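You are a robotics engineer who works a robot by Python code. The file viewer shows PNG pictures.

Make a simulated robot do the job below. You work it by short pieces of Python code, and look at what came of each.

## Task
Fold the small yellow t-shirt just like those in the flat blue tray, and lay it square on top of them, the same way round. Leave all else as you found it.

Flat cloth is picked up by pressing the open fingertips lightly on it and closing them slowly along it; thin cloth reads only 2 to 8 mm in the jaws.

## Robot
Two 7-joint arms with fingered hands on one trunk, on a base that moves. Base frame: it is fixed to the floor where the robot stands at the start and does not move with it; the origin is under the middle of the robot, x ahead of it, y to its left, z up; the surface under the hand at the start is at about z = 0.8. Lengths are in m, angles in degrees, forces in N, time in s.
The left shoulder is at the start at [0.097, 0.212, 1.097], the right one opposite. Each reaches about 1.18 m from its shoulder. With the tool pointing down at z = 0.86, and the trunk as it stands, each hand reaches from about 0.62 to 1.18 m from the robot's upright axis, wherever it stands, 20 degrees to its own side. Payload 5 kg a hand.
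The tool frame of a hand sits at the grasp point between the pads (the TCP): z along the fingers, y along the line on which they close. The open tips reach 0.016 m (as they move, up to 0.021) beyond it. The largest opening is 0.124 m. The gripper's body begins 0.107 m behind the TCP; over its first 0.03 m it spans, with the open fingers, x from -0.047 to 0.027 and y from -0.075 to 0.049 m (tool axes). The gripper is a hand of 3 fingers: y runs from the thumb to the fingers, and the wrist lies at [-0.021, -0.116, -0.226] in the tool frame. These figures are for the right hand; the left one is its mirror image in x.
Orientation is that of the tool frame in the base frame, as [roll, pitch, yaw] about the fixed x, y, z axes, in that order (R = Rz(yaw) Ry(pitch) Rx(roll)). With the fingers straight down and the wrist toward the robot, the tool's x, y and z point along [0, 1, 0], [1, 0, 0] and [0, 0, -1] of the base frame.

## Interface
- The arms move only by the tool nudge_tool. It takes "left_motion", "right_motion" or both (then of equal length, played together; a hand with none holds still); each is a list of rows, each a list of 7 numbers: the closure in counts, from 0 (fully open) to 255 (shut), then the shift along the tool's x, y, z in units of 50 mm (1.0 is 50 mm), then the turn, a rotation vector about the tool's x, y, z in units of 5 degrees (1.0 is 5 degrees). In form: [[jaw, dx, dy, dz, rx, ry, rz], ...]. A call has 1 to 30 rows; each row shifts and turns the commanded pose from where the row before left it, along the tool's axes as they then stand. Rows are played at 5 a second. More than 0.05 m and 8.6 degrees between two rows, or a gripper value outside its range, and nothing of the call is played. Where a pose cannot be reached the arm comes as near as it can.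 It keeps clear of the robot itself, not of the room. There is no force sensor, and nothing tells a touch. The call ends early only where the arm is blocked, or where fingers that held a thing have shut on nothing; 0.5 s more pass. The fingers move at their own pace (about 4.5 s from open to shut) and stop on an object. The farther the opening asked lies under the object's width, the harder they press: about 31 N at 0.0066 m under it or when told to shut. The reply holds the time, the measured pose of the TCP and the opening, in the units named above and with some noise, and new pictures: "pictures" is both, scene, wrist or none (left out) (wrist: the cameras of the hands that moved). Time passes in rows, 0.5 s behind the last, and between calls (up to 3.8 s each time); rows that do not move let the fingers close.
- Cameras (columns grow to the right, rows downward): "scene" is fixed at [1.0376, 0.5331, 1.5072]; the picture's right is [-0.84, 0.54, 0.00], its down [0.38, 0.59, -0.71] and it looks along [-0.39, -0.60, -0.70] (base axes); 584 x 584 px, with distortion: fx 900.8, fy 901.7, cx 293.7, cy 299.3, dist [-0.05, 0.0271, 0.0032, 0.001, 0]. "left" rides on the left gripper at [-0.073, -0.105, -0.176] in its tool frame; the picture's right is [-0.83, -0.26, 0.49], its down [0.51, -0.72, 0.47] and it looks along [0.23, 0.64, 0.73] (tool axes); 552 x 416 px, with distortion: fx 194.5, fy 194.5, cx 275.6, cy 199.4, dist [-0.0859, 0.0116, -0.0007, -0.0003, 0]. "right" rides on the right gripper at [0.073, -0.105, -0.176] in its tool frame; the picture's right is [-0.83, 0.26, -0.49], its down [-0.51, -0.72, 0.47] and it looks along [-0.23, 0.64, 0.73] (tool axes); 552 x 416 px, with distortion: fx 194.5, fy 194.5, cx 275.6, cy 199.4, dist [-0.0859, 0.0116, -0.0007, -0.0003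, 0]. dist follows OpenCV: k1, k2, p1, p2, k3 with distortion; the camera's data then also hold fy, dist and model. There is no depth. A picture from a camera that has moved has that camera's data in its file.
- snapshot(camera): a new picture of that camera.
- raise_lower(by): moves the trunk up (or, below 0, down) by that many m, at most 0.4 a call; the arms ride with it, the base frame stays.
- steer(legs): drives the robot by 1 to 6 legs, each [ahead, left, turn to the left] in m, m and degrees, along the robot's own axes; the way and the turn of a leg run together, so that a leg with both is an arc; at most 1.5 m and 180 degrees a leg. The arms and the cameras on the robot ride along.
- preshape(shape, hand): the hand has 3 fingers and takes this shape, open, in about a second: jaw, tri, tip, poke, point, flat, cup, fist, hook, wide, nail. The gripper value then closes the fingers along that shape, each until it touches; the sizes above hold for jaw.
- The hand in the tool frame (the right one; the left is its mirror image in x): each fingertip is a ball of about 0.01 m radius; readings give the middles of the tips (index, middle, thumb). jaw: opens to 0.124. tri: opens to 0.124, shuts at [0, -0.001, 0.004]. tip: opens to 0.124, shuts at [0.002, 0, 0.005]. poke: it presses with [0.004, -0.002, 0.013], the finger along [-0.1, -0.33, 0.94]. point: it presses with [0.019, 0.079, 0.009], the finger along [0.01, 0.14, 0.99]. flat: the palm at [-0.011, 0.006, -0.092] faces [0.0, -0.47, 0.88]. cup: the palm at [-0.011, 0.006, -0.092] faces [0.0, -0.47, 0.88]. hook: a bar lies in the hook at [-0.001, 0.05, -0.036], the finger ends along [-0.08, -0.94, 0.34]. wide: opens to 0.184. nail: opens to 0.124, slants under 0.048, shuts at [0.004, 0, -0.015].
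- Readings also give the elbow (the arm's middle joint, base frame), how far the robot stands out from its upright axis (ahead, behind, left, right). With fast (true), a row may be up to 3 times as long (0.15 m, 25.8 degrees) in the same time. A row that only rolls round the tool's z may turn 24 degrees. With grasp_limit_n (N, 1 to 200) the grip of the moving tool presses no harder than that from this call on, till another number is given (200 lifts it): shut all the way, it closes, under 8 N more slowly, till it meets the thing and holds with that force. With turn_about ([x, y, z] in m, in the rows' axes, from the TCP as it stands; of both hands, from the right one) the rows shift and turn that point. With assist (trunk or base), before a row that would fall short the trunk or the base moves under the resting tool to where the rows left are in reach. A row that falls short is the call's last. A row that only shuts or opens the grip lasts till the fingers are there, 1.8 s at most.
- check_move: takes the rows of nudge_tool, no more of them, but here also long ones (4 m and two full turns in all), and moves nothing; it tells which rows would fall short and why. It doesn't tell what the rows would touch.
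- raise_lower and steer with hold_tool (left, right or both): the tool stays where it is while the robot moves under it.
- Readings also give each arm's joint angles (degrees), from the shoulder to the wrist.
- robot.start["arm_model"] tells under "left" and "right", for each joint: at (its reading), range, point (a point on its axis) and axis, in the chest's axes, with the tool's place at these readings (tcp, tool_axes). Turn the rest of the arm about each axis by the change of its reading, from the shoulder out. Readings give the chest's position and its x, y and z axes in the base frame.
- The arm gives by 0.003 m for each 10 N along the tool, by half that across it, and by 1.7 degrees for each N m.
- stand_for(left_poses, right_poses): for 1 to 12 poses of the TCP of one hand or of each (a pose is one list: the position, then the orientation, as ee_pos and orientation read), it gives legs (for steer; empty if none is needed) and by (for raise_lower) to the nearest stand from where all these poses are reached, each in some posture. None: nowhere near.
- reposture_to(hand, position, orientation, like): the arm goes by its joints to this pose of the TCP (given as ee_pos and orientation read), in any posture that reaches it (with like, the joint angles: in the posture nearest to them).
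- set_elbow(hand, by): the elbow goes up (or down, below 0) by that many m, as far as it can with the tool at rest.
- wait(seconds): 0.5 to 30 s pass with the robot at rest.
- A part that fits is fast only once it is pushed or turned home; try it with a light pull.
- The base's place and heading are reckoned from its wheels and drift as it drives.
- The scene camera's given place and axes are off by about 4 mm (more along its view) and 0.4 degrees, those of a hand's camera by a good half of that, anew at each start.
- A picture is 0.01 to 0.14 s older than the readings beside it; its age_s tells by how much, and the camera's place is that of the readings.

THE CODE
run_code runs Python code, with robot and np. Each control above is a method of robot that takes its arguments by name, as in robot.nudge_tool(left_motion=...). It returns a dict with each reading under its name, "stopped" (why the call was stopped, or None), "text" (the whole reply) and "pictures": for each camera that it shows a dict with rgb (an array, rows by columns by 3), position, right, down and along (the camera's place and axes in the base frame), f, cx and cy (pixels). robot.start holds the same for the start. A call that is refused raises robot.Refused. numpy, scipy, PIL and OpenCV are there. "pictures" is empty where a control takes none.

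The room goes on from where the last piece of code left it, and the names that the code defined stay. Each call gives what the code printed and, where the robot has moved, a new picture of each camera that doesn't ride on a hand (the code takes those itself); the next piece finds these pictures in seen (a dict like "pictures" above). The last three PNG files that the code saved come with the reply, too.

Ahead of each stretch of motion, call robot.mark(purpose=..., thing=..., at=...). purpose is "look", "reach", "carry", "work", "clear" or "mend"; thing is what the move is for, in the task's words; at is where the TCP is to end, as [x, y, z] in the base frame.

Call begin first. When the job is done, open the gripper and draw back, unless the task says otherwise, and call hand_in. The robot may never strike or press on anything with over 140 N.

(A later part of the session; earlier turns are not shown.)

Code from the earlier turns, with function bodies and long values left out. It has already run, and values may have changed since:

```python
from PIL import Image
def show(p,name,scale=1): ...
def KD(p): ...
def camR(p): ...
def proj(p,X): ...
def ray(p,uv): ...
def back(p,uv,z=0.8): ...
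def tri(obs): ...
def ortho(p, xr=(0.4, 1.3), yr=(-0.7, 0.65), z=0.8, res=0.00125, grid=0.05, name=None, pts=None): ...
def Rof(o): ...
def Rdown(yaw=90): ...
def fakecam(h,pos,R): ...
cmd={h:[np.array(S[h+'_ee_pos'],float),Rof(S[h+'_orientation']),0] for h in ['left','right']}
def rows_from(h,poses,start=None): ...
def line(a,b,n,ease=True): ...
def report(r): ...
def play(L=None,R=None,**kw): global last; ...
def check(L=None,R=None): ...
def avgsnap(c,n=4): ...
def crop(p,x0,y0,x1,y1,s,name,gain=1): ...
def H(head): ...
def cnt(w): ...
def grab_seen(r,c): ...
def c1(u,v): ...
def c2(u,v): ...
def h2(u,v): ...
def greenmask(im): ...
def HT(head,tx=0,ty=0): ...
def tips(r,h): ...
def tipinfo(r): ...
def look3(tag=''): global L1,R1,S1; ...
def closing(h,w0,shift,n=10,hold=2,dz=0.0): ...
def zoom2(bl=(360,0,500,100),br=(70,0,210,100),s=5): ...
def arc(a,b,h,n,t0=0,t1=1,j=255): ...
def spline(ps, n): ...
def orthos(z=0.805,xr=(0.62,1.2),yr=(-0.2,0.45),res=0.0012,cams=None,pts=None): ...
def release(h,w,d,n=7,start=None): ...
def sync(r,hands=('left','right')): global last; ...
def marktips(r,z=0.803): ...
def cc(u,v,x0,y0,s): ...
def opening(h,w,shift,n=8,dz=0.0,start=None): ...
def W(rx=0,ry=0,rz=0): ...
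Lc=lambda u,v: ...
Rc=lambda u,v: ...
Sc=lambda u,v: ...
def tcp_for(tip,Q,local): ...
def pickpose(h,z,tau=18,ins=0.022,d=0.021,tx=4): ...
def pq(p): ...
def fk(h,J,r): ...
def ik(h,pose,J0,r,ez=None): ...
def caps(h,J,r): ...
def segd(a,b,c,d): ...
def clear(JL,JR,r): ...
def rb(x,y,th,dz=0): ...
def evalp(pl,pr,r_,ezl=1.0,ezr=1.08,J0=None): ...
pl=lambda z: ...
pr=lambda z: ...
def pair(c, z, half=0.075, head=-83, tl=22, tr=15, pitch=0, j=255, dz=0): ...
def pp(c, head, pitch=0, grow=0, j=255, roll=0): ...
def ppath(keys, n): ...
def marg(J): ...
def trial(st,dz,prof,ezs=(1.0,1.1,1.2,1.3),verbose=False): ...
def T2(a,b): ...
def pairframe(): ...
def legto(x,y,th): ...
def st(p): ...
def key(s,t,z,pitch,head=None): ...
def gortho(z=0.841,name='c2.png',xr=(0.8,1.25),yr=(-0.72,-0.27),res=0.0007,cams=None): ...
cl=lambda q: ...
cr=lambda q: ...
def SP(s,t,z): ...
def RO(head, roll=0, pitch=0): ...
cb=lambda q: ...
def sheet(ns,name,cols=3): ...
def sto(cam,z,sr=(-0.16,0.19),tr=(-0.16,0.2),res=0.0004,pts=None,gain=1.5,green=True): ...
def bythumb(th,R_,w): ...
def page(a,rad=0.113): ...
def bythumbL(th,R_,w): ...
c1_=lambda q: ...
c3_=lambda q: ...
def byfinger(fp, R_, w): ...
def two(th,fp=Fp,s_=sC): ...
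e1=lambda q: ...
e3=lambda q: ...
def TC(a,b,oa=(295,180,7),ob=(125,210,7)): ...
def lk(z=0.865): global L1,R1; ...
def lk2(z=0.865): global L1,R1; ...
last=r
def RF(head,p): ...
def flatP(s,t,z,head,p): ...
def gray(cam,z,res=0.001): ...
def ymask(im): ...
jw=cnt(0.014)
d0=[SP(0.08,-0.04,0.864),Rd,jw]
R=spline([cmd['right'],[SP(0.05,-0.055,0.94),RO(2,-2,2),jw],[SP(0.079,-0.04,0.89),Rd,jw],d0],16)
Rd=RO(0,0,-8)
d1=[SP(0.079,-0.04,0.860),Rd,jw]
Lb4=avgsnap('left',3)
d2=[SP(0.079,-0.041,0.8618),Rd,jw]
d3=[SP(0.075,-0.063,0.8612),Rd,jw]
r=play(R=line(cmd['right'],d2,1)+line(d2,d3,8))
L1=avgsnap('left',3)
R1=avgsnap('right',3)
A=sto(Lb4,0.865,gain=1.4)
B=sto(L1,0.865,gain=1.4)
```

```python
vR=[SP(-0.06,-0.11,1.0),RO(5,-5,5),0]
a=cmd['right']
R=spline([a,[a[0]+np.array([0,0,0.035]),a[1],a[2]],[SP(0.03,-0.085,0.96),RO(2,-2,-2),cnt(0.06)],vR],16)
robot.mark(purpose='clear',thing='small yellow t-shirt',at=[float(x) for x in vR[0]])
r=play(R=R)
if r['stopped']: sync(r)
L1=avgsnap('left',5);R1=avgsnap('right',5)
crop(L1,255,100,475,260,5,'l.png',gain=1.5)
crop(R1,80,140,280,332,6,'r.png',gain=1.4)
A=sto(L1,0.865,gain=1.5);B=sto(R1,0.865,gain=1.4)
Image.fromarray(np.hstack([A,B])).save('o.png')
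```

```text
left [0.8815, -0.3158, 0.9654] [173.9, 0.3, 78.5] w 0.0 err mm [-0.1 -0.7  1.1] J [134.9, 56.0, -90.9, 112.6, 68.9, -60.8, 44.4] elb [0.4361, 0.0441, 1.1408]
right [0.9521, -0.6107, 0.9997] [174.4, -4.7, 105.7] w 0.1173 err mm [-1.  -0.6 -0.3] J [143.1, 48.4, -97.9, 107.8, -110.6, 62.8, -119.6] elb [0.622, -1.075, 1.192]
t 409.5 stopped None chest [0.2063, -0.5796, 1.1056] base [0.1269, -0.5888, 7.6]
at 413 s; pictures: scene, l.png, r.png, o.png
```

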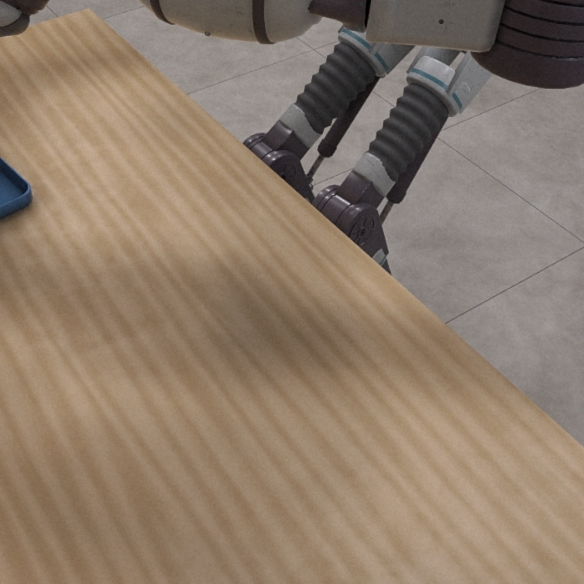

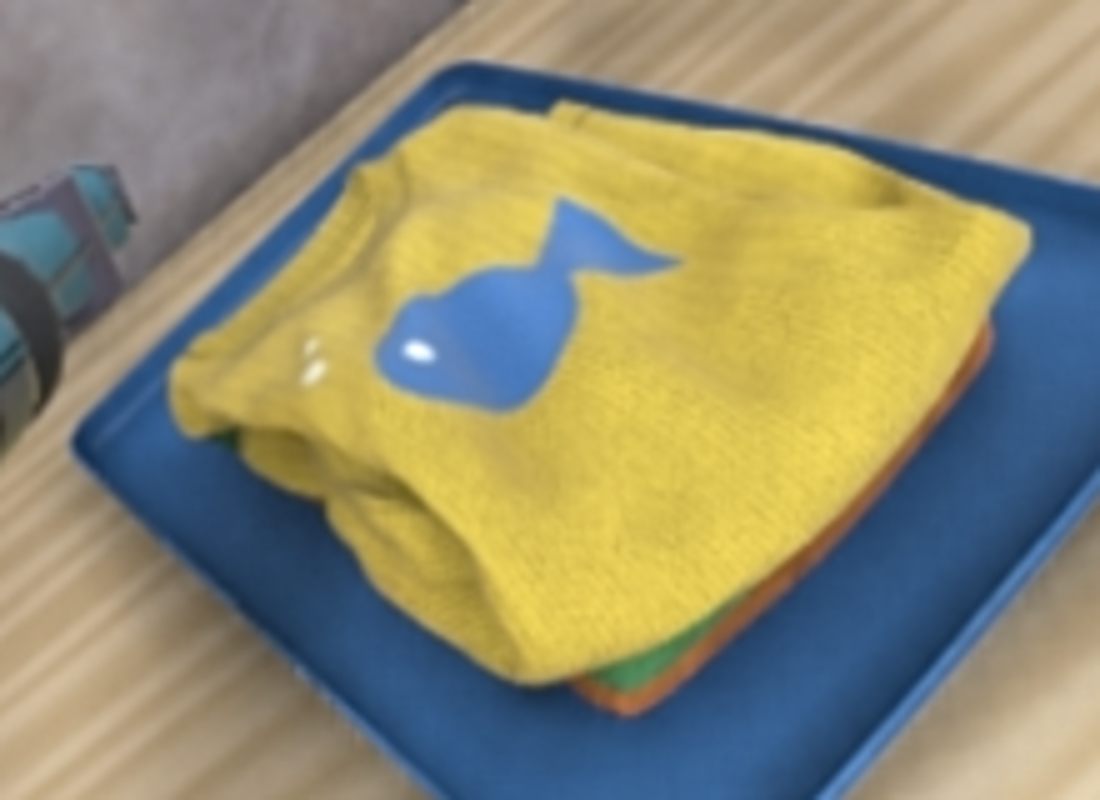

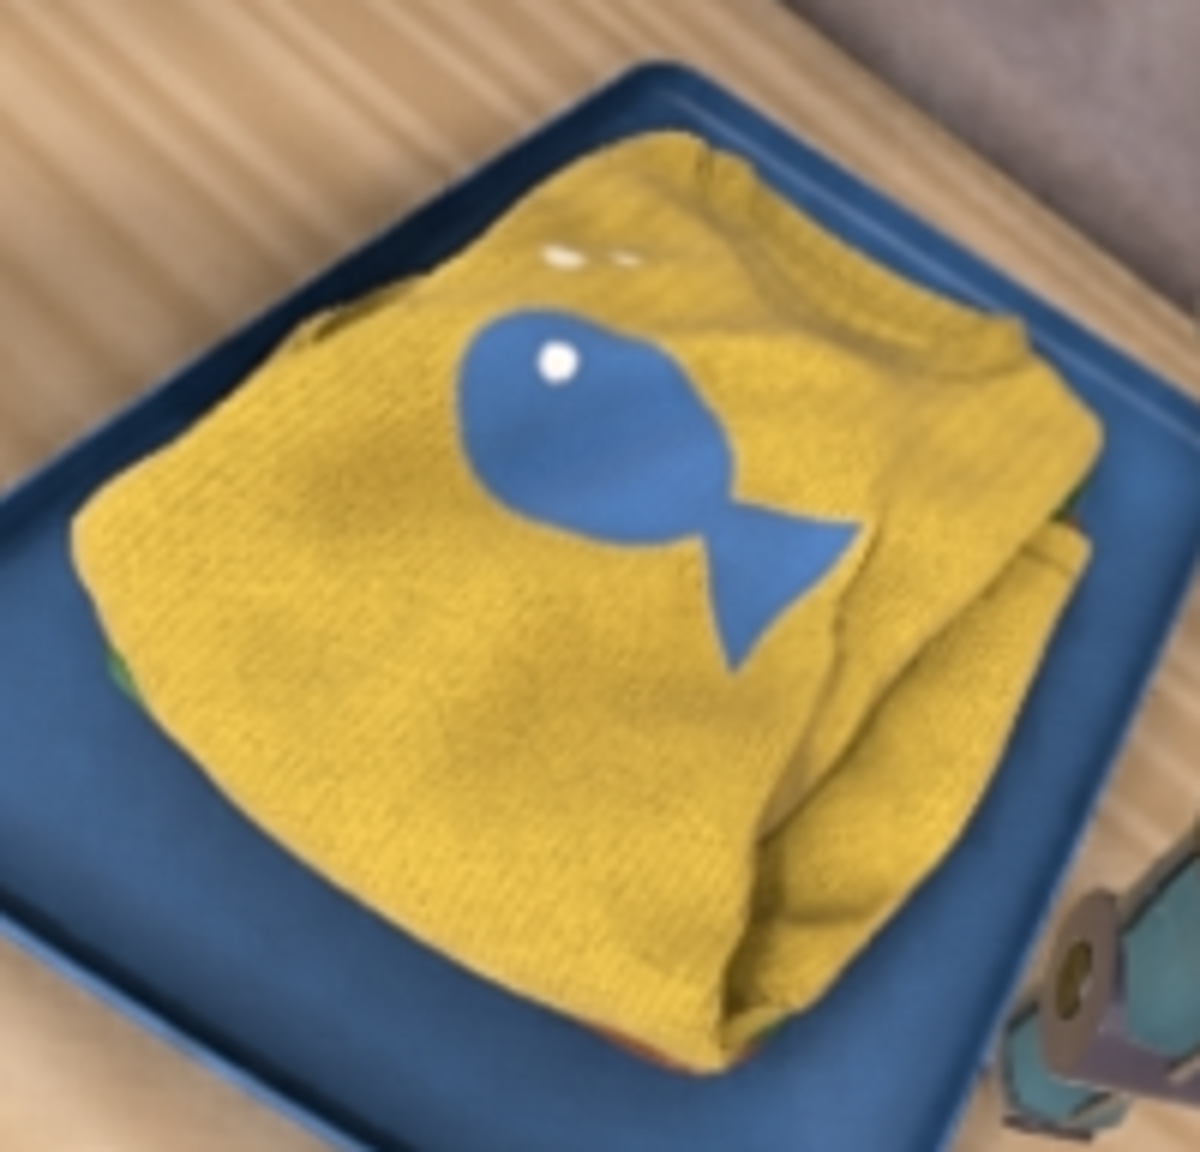

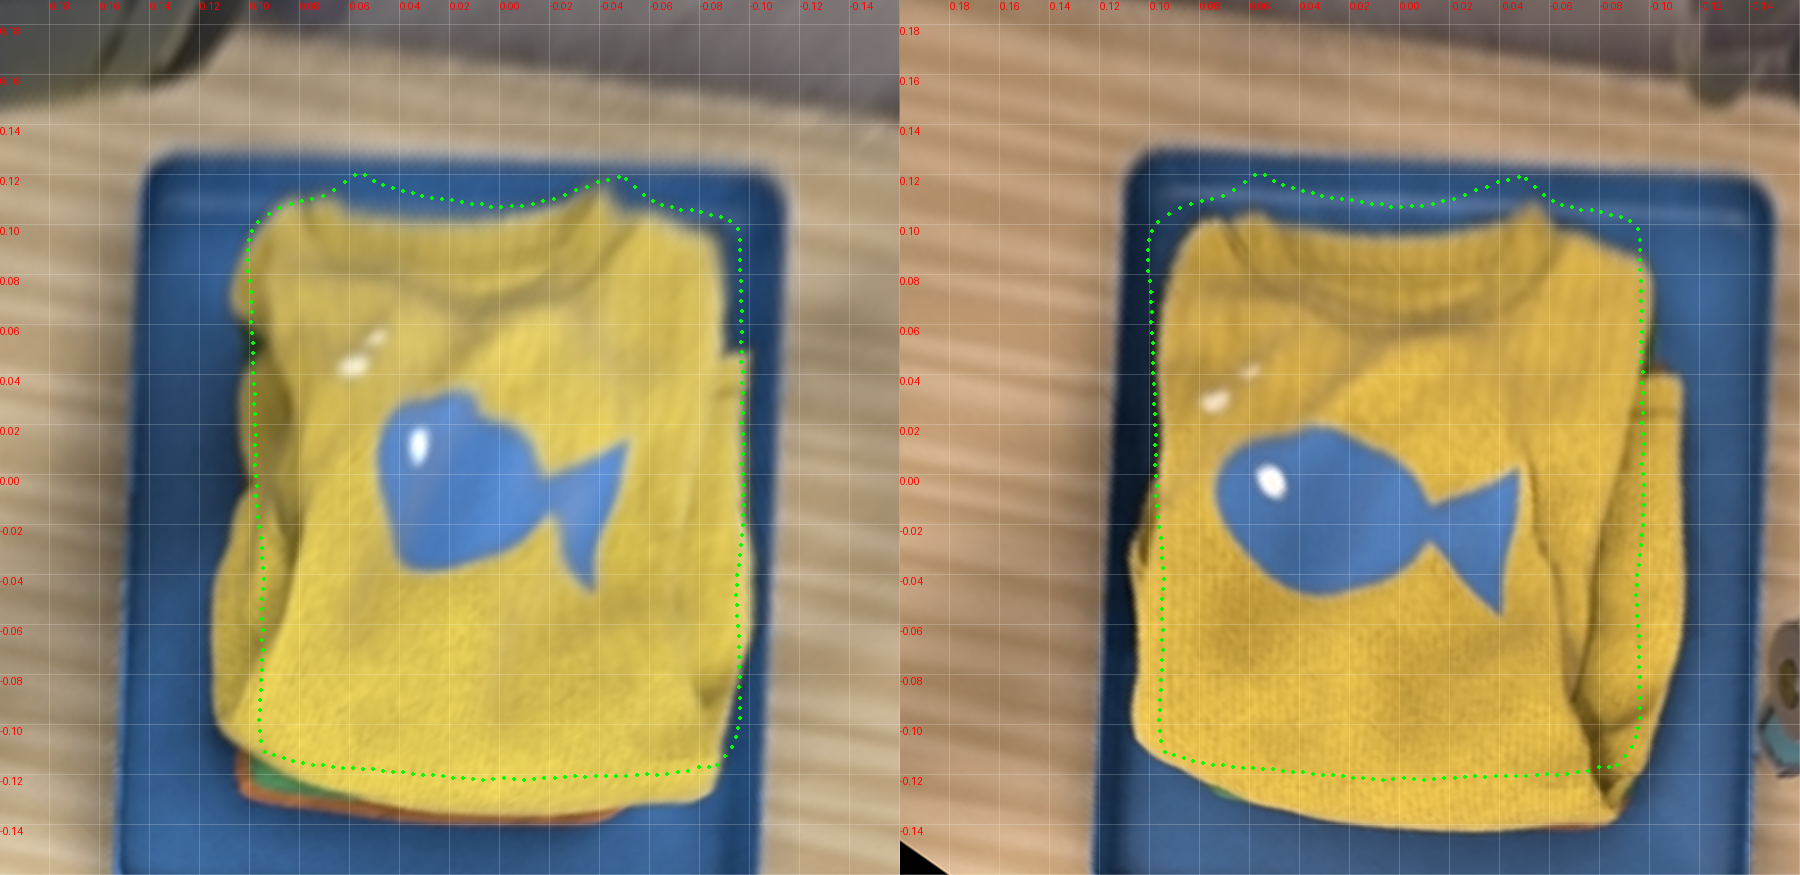

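```python
C1=flatP(0.058,0.072,0.92,-10,20);C2=flatP(0.056,0.066,0.875,-10,23);C3=flatP(0.054,0.058,0.856,-10,25);C4=flatP(0.054,0.056,0.848,-10,25.5)
for p in (C1,C4): print(evalp(p,cmd['right'],last,1.04,1.19)[2])
L=spline([cmd['left'],C1,C2,C3,C4],19)+[C4]*3
check(L=L)
robot.mark(purpose='work',thing='small yellow t-shirt',at=[float(x) for x in C4[0]])
r=play(L=L)
if r['stopped']: sync(r)
tipinfo(r)
V=flatP(0.01,0.17,1.0,-24,4)
L=spline([cmd['left'],flatP(0.054,0.058,0.90,-10,22),flatP(0.04,0.10,0.96,-16,13),V],14)
robot.mark(purpose='clear',thing='small yellow t-shirt',at=[float(x) for x in V[0]])
r=play(L=L)
if r['stopped']: sync(r)
L1=avgsnap('left',5);R1=avgsnap('right',5)
crop(L1,255,100,475,260,5,'l.png',gain=1.5)
crop(R1,80,140,280,332,6,'r.png',gain=1.4)
A=sto(L1,0.862,gain=1.5);B=sto(R1,0.862,gain=1.4)
Image.fromarray(np.hstack([A,B])).save('o.png')
```

```text
JL [117.  44. -86. 115.  29. -68.  74.] JR [ 143.   48.  -97.  108. -111.   63. -120.] elL [ 0.51 -0.01  1.04] elR [ 0.62 -1.07  1.19] err 0.000 0.000 [(0.151, 'hand', 'fing'), (0.157, 'wrist', 'cam')]
JL [ 119.   42. -101.  114.   13.  -64.   90.] JR [ 143.   48.  -97.  108. -111.   63. -120.] elL [ 0.53 -0.03  1.04] elR [ 0.62 -1.07  1.19] err 0.000 0.000 [(0.168, 'hand', 'fing'), (0.176, 'fing', 'fing')]
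every row is in reach
left fingertips at the last pose, as now bent (base frame): [[1.033, -0.443, 0.865], [1.046, -0.412, 0.865], [0.976, -0.478, 0.869]]
left [0.9385, -0.4275, 0.7882] [154.4, 0.3, 90.7] w 0.119 err mm [-0.  -0.6  2.2] J [114.5, 42.1, -95.9, 113.6, 13.1, -64.6, 87.2] elb [0.5231, -0.027, 1.0169]
right [0.9522, -0.6105, 0.9995] [174.6, -4.7, 105.6] w 0.1173 err mm [-0.9 -0.4 -0.5] J [143.0, 48.3, -97.9, 107.7, -110.6, 62.8, -119.7] elb [0.622, -1.075, 1.192]
t 419.4 stopped None chest [0.2062, -0.5797, 1.1064] base [0.127, -0.5888, 7.6]
   left tool [[-0.0159, 0.1189, -0.0315], [0.0154, 0.1314, -0.0237], [-0.0509, 0.0682, -0.0574]] z [0.8681 0.8663 0.8697]
   right tool [[0.0084, 0.0708, 0.004], [-0.015, 0.0711, 0.005], [-0.0007, -0.072, 0.0024]] z [1.0029 1.     0.9903]
left [0.8578, -0.2952, 0.9794] [175.5, 0.0, 76.5] w 0.0 err mm [-0.2 -0.3  1.1] J [135.7, 59.1, -89.9, 114.0, 73.4, -62.0, 39.2] elb [0.4121, 0.057, 1.145]
right [0.9521, -0.6103, 0.9996] [174.6, -4.7, 105.6] w 0.1173 err mm [-1.  -0.2 -0.4] J [142.8, 48.3, -98.0, 107.7, -110.7, 62.7, -119.6] elb [0.6221, -1.0749, 1.1941]
t 422.7 stopped None chest [0.2056, -0.5792, 1.1084] base [0.1269, -0.5888, 7.6]
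at 426 s; pictures: scene, l.png, r.png, o.png
```

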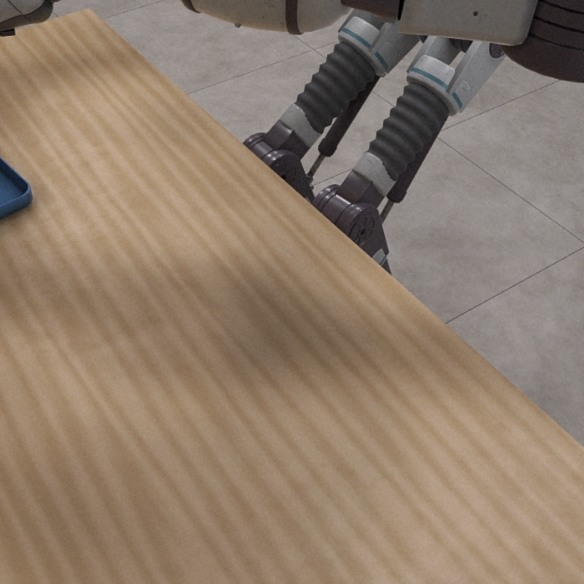

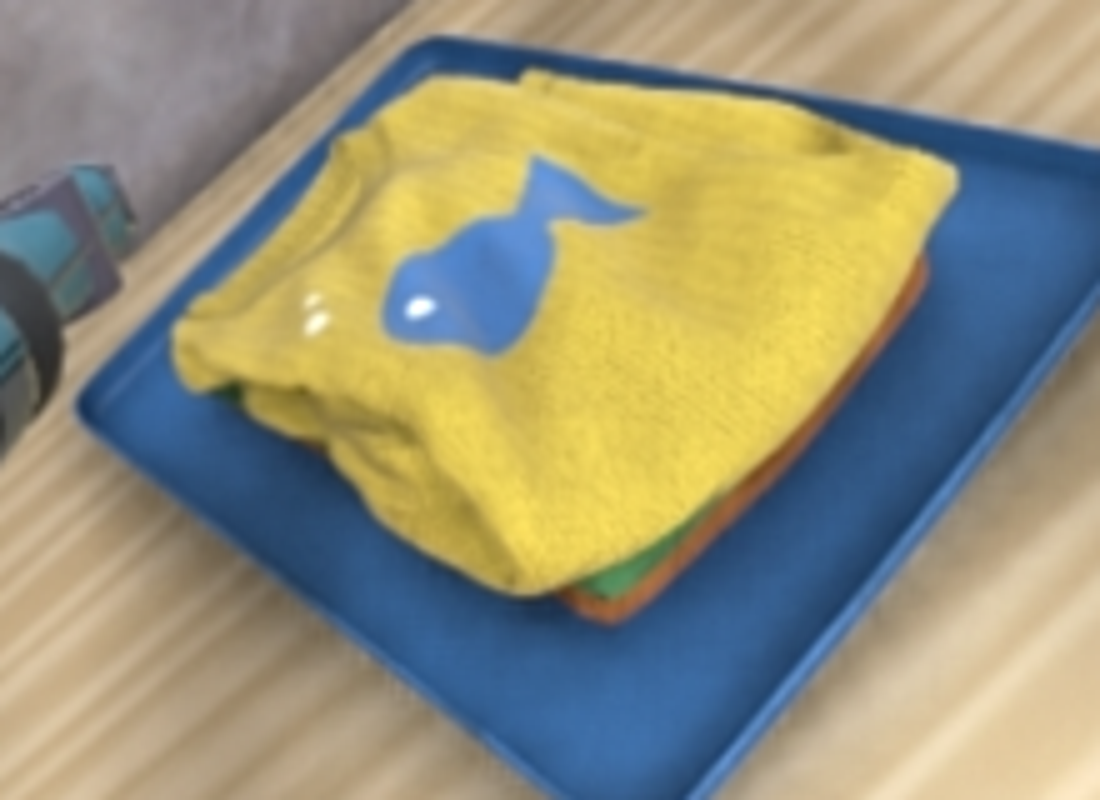

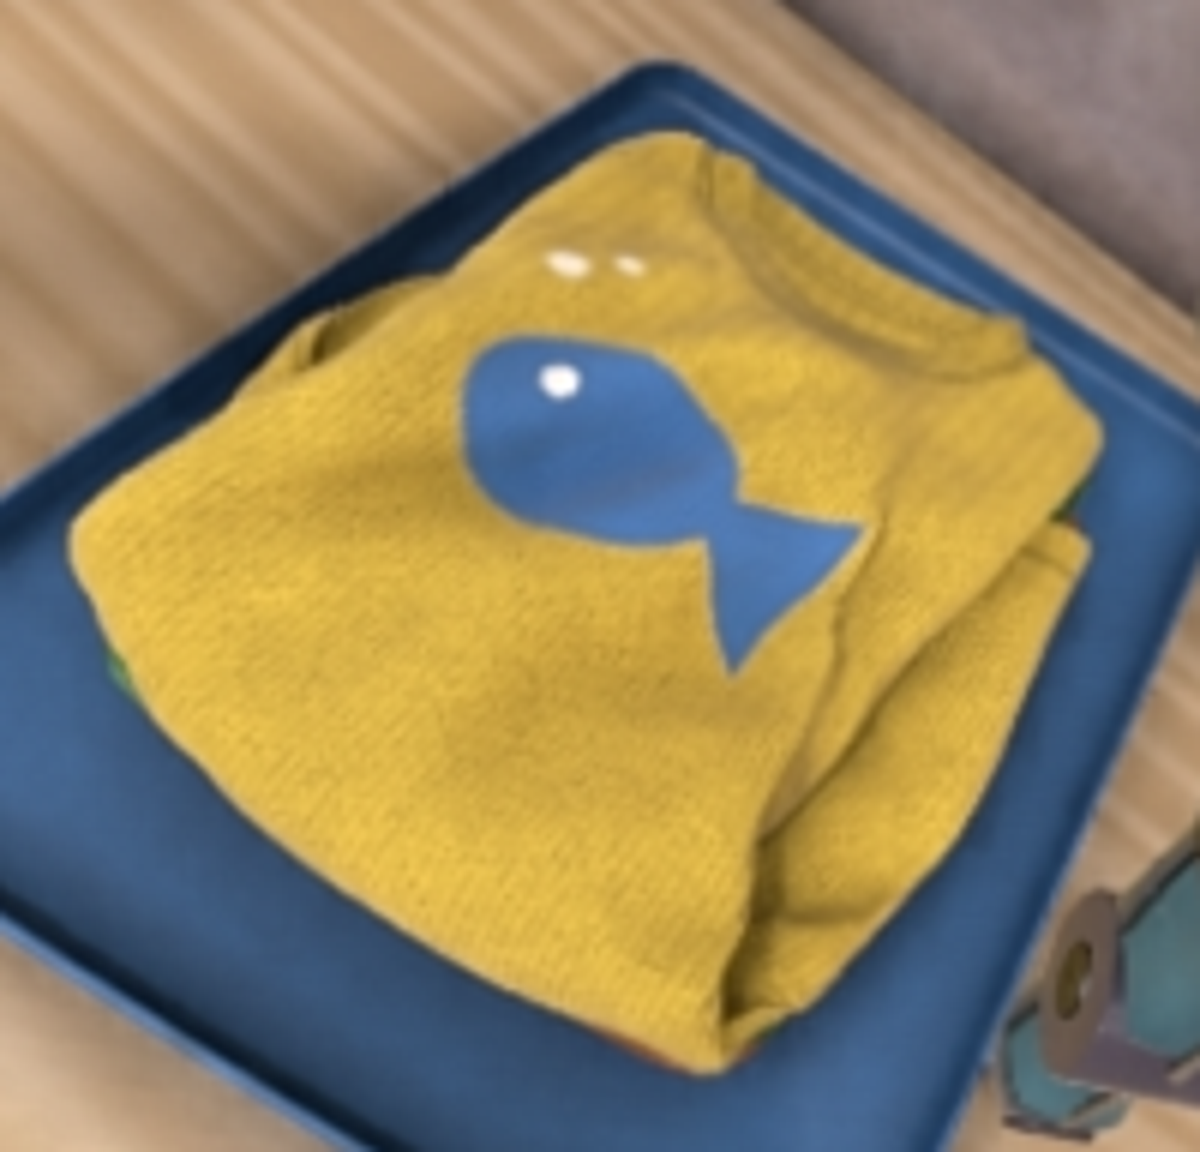

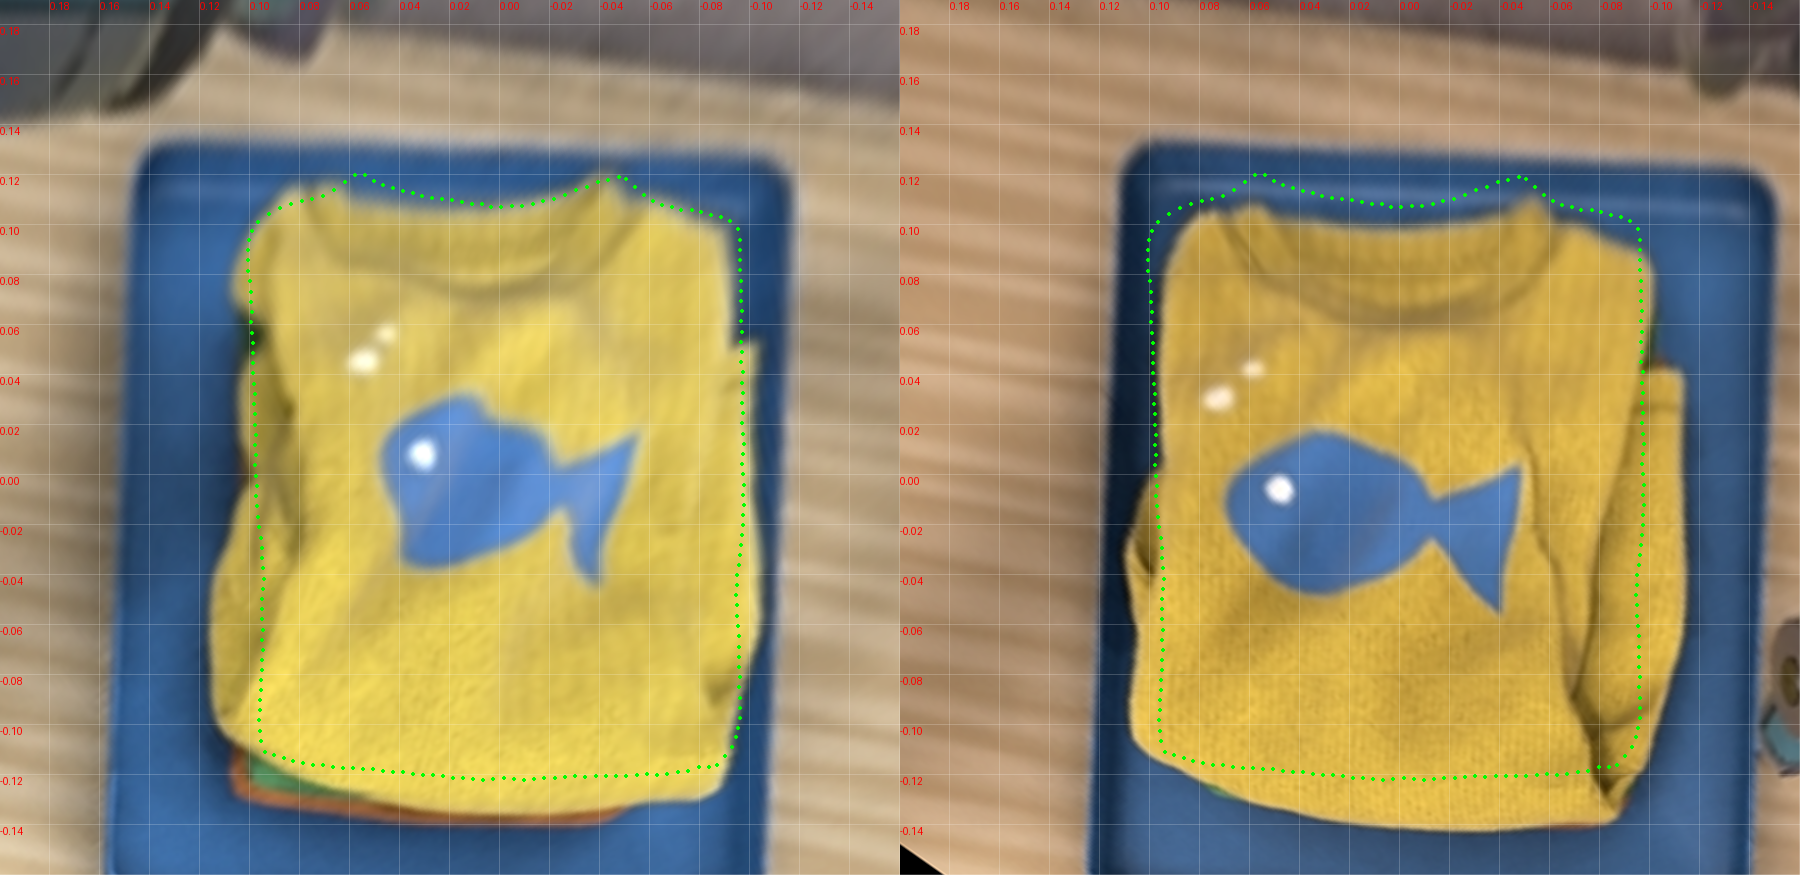

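```python
oa=(255,100,5);ob=(80,140,6)
for n,a,b in [('eye',(420,307),(560,381)),('big dot',(317,322),(568,264)),('tail low',(648,211),(733,677)),('waist',(549,222),(705,539)),('neck R',(333,143),(1015,318)),('neck L',(205,294),(745,160)),('shoulder R',(432,80),(1102,435)),('hem R',(530,72),(1090,545)),('fold R',(958,175),(710,1070)),('fold L',(520,592),(70,535))]:
    print(n,*TC(a,b,oa,ob))
eL=[SP(-0.18,0.22,1.04),RF(-18,4),0]; eR=[SP(-0.16,-0.13,1.05),RO(4,-4,5),0]
print(evalp(eL,eR,last,1.17,1.2)[2])
L=line(cmd['left'],eL,8);R=line(cmd['right'],eR,8)
c=check(L=L,R=R)
robot.mark(purpose='clear',thing='small yellow t-shirt',at=[float(x) for x in eR[0]])
r=play(L=L,R=R)
if r['stopped']: sync(r)
r=robot.preshape(shape='jaw',hand='left'); last=r
print(r['left_width'],r['right_width'],r['left_shape'])
L1=avgsnap('left',3);R1=avgsnap('right',3)
show(L1,'l.png',2);show(R1,'r.png',2)
```

```text
eye [-0.013   0.0426  0.8813] [2.  2.2]
big dot [0.02   0.0651 0.8829] [1.8 2. ]
tail low [-0.0505 -0.0394  0.8623] [2.8 3.2]
waist [-0.0274 -0.0136  0.8745] [2.2 2.4]
neck R [ 0.1332 -0.0504  0.845 ] [1.7 1.9]
neck L [0.1147 0.0612 0.8578] [0.9 0.9]
shoulder R [ 0.1058 -0.1006  0.8461] [2.3 2.6]
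hem R [ 0.0577 -0.1139  0.8474] [2.2 2.5]
fold R [-0.1331 -0.0833  0.8634] [3.5 4.1]
fold L [-0.1018  0.1097  0.8568] [3.  3.4]
JL [142.  63. -87. 125.  76. -73.  51.] JR [ 146.   56.  -92.  121. -108.   72. -117.] elL [0.38 0.07 1.17] elR [ 0.58 -1.12  1.2 ] err 0.000 0.000 [(0.224, 'cam', 'cam'), (0.269, 'wrist', 'cam')]
every row is in reach
left fingertips at the last pose, as now bent (base frame): [[0.888, -0.339, 1.079], [0.905, -0.31, 1.074], [0.832, -0.367, 1.103]]
right fingertips at the last pose, as now bent (base frame): [[0.925, -0.622, 1.053], [0.931, -0.645, 1.05], [0.789, -0.666, 1.041]]
left [0.7751, -0.3087, 1.0402] [176.0, 0.0, 82.5] w 0.0 err mm [ 0.2 -1.2  0.2] J [143.1, 62.8, -87.7, 124.7, 75.9, -72.6, 50.6] elb [0.3771, 0.069, 1.1711]
right [0.8584, -0.6487, 1.0491] [174.4, -3.6, 104.5] w 0.1176 err mm [ 0.  -0.7 -0.9] J [149.0, 56.2, -95.4, 121.0, -107.3, 70.9, -115.9] elb [0.5711, -1.1249, 1.2082]
t 430.0 stopped None chest [0.2061, -0.5797, 1.1064] base [0.1269, -0.5888, 7.6]
0.1176 0.1176 jaw
at 433 s; pictures: scene, l.png, r.png
```

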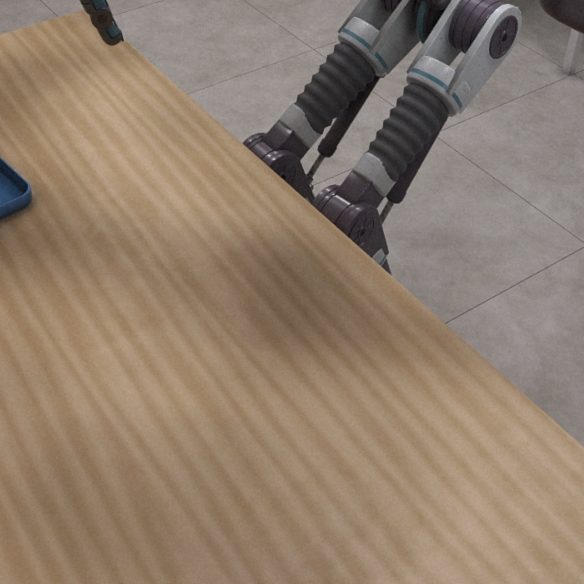

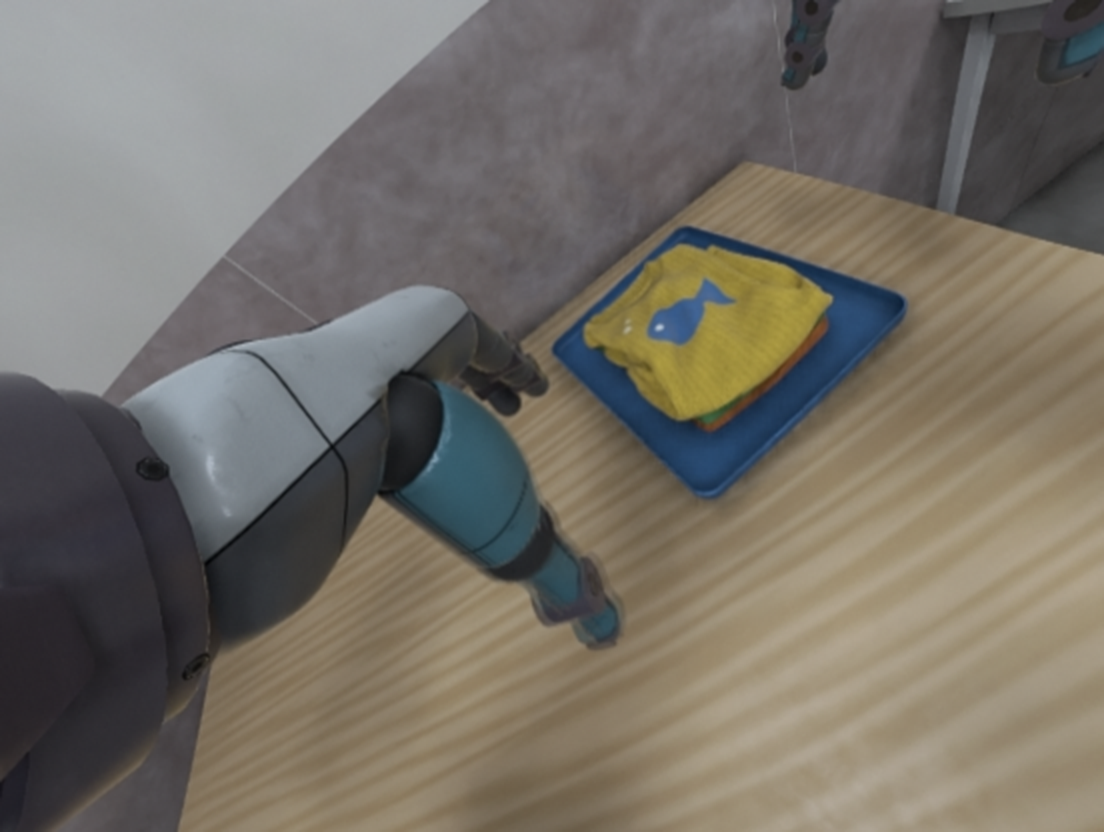

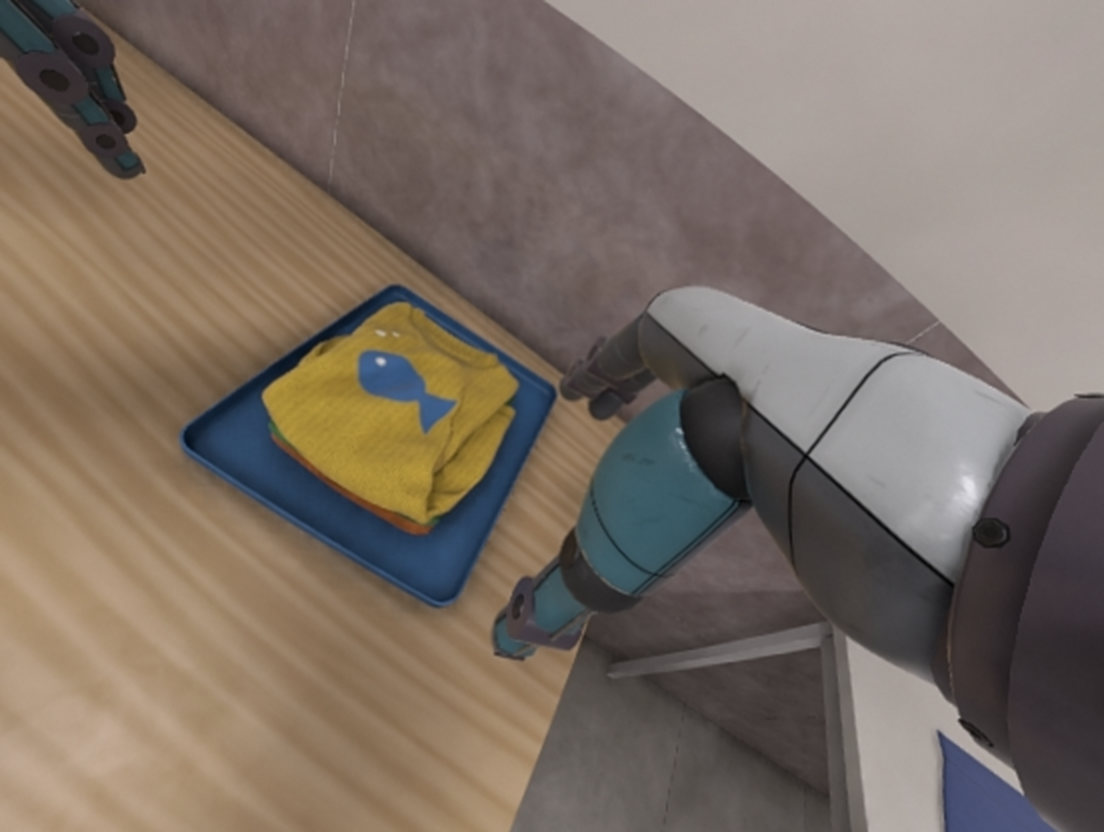

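Request:
hand_in()

```text
Handed in.
```

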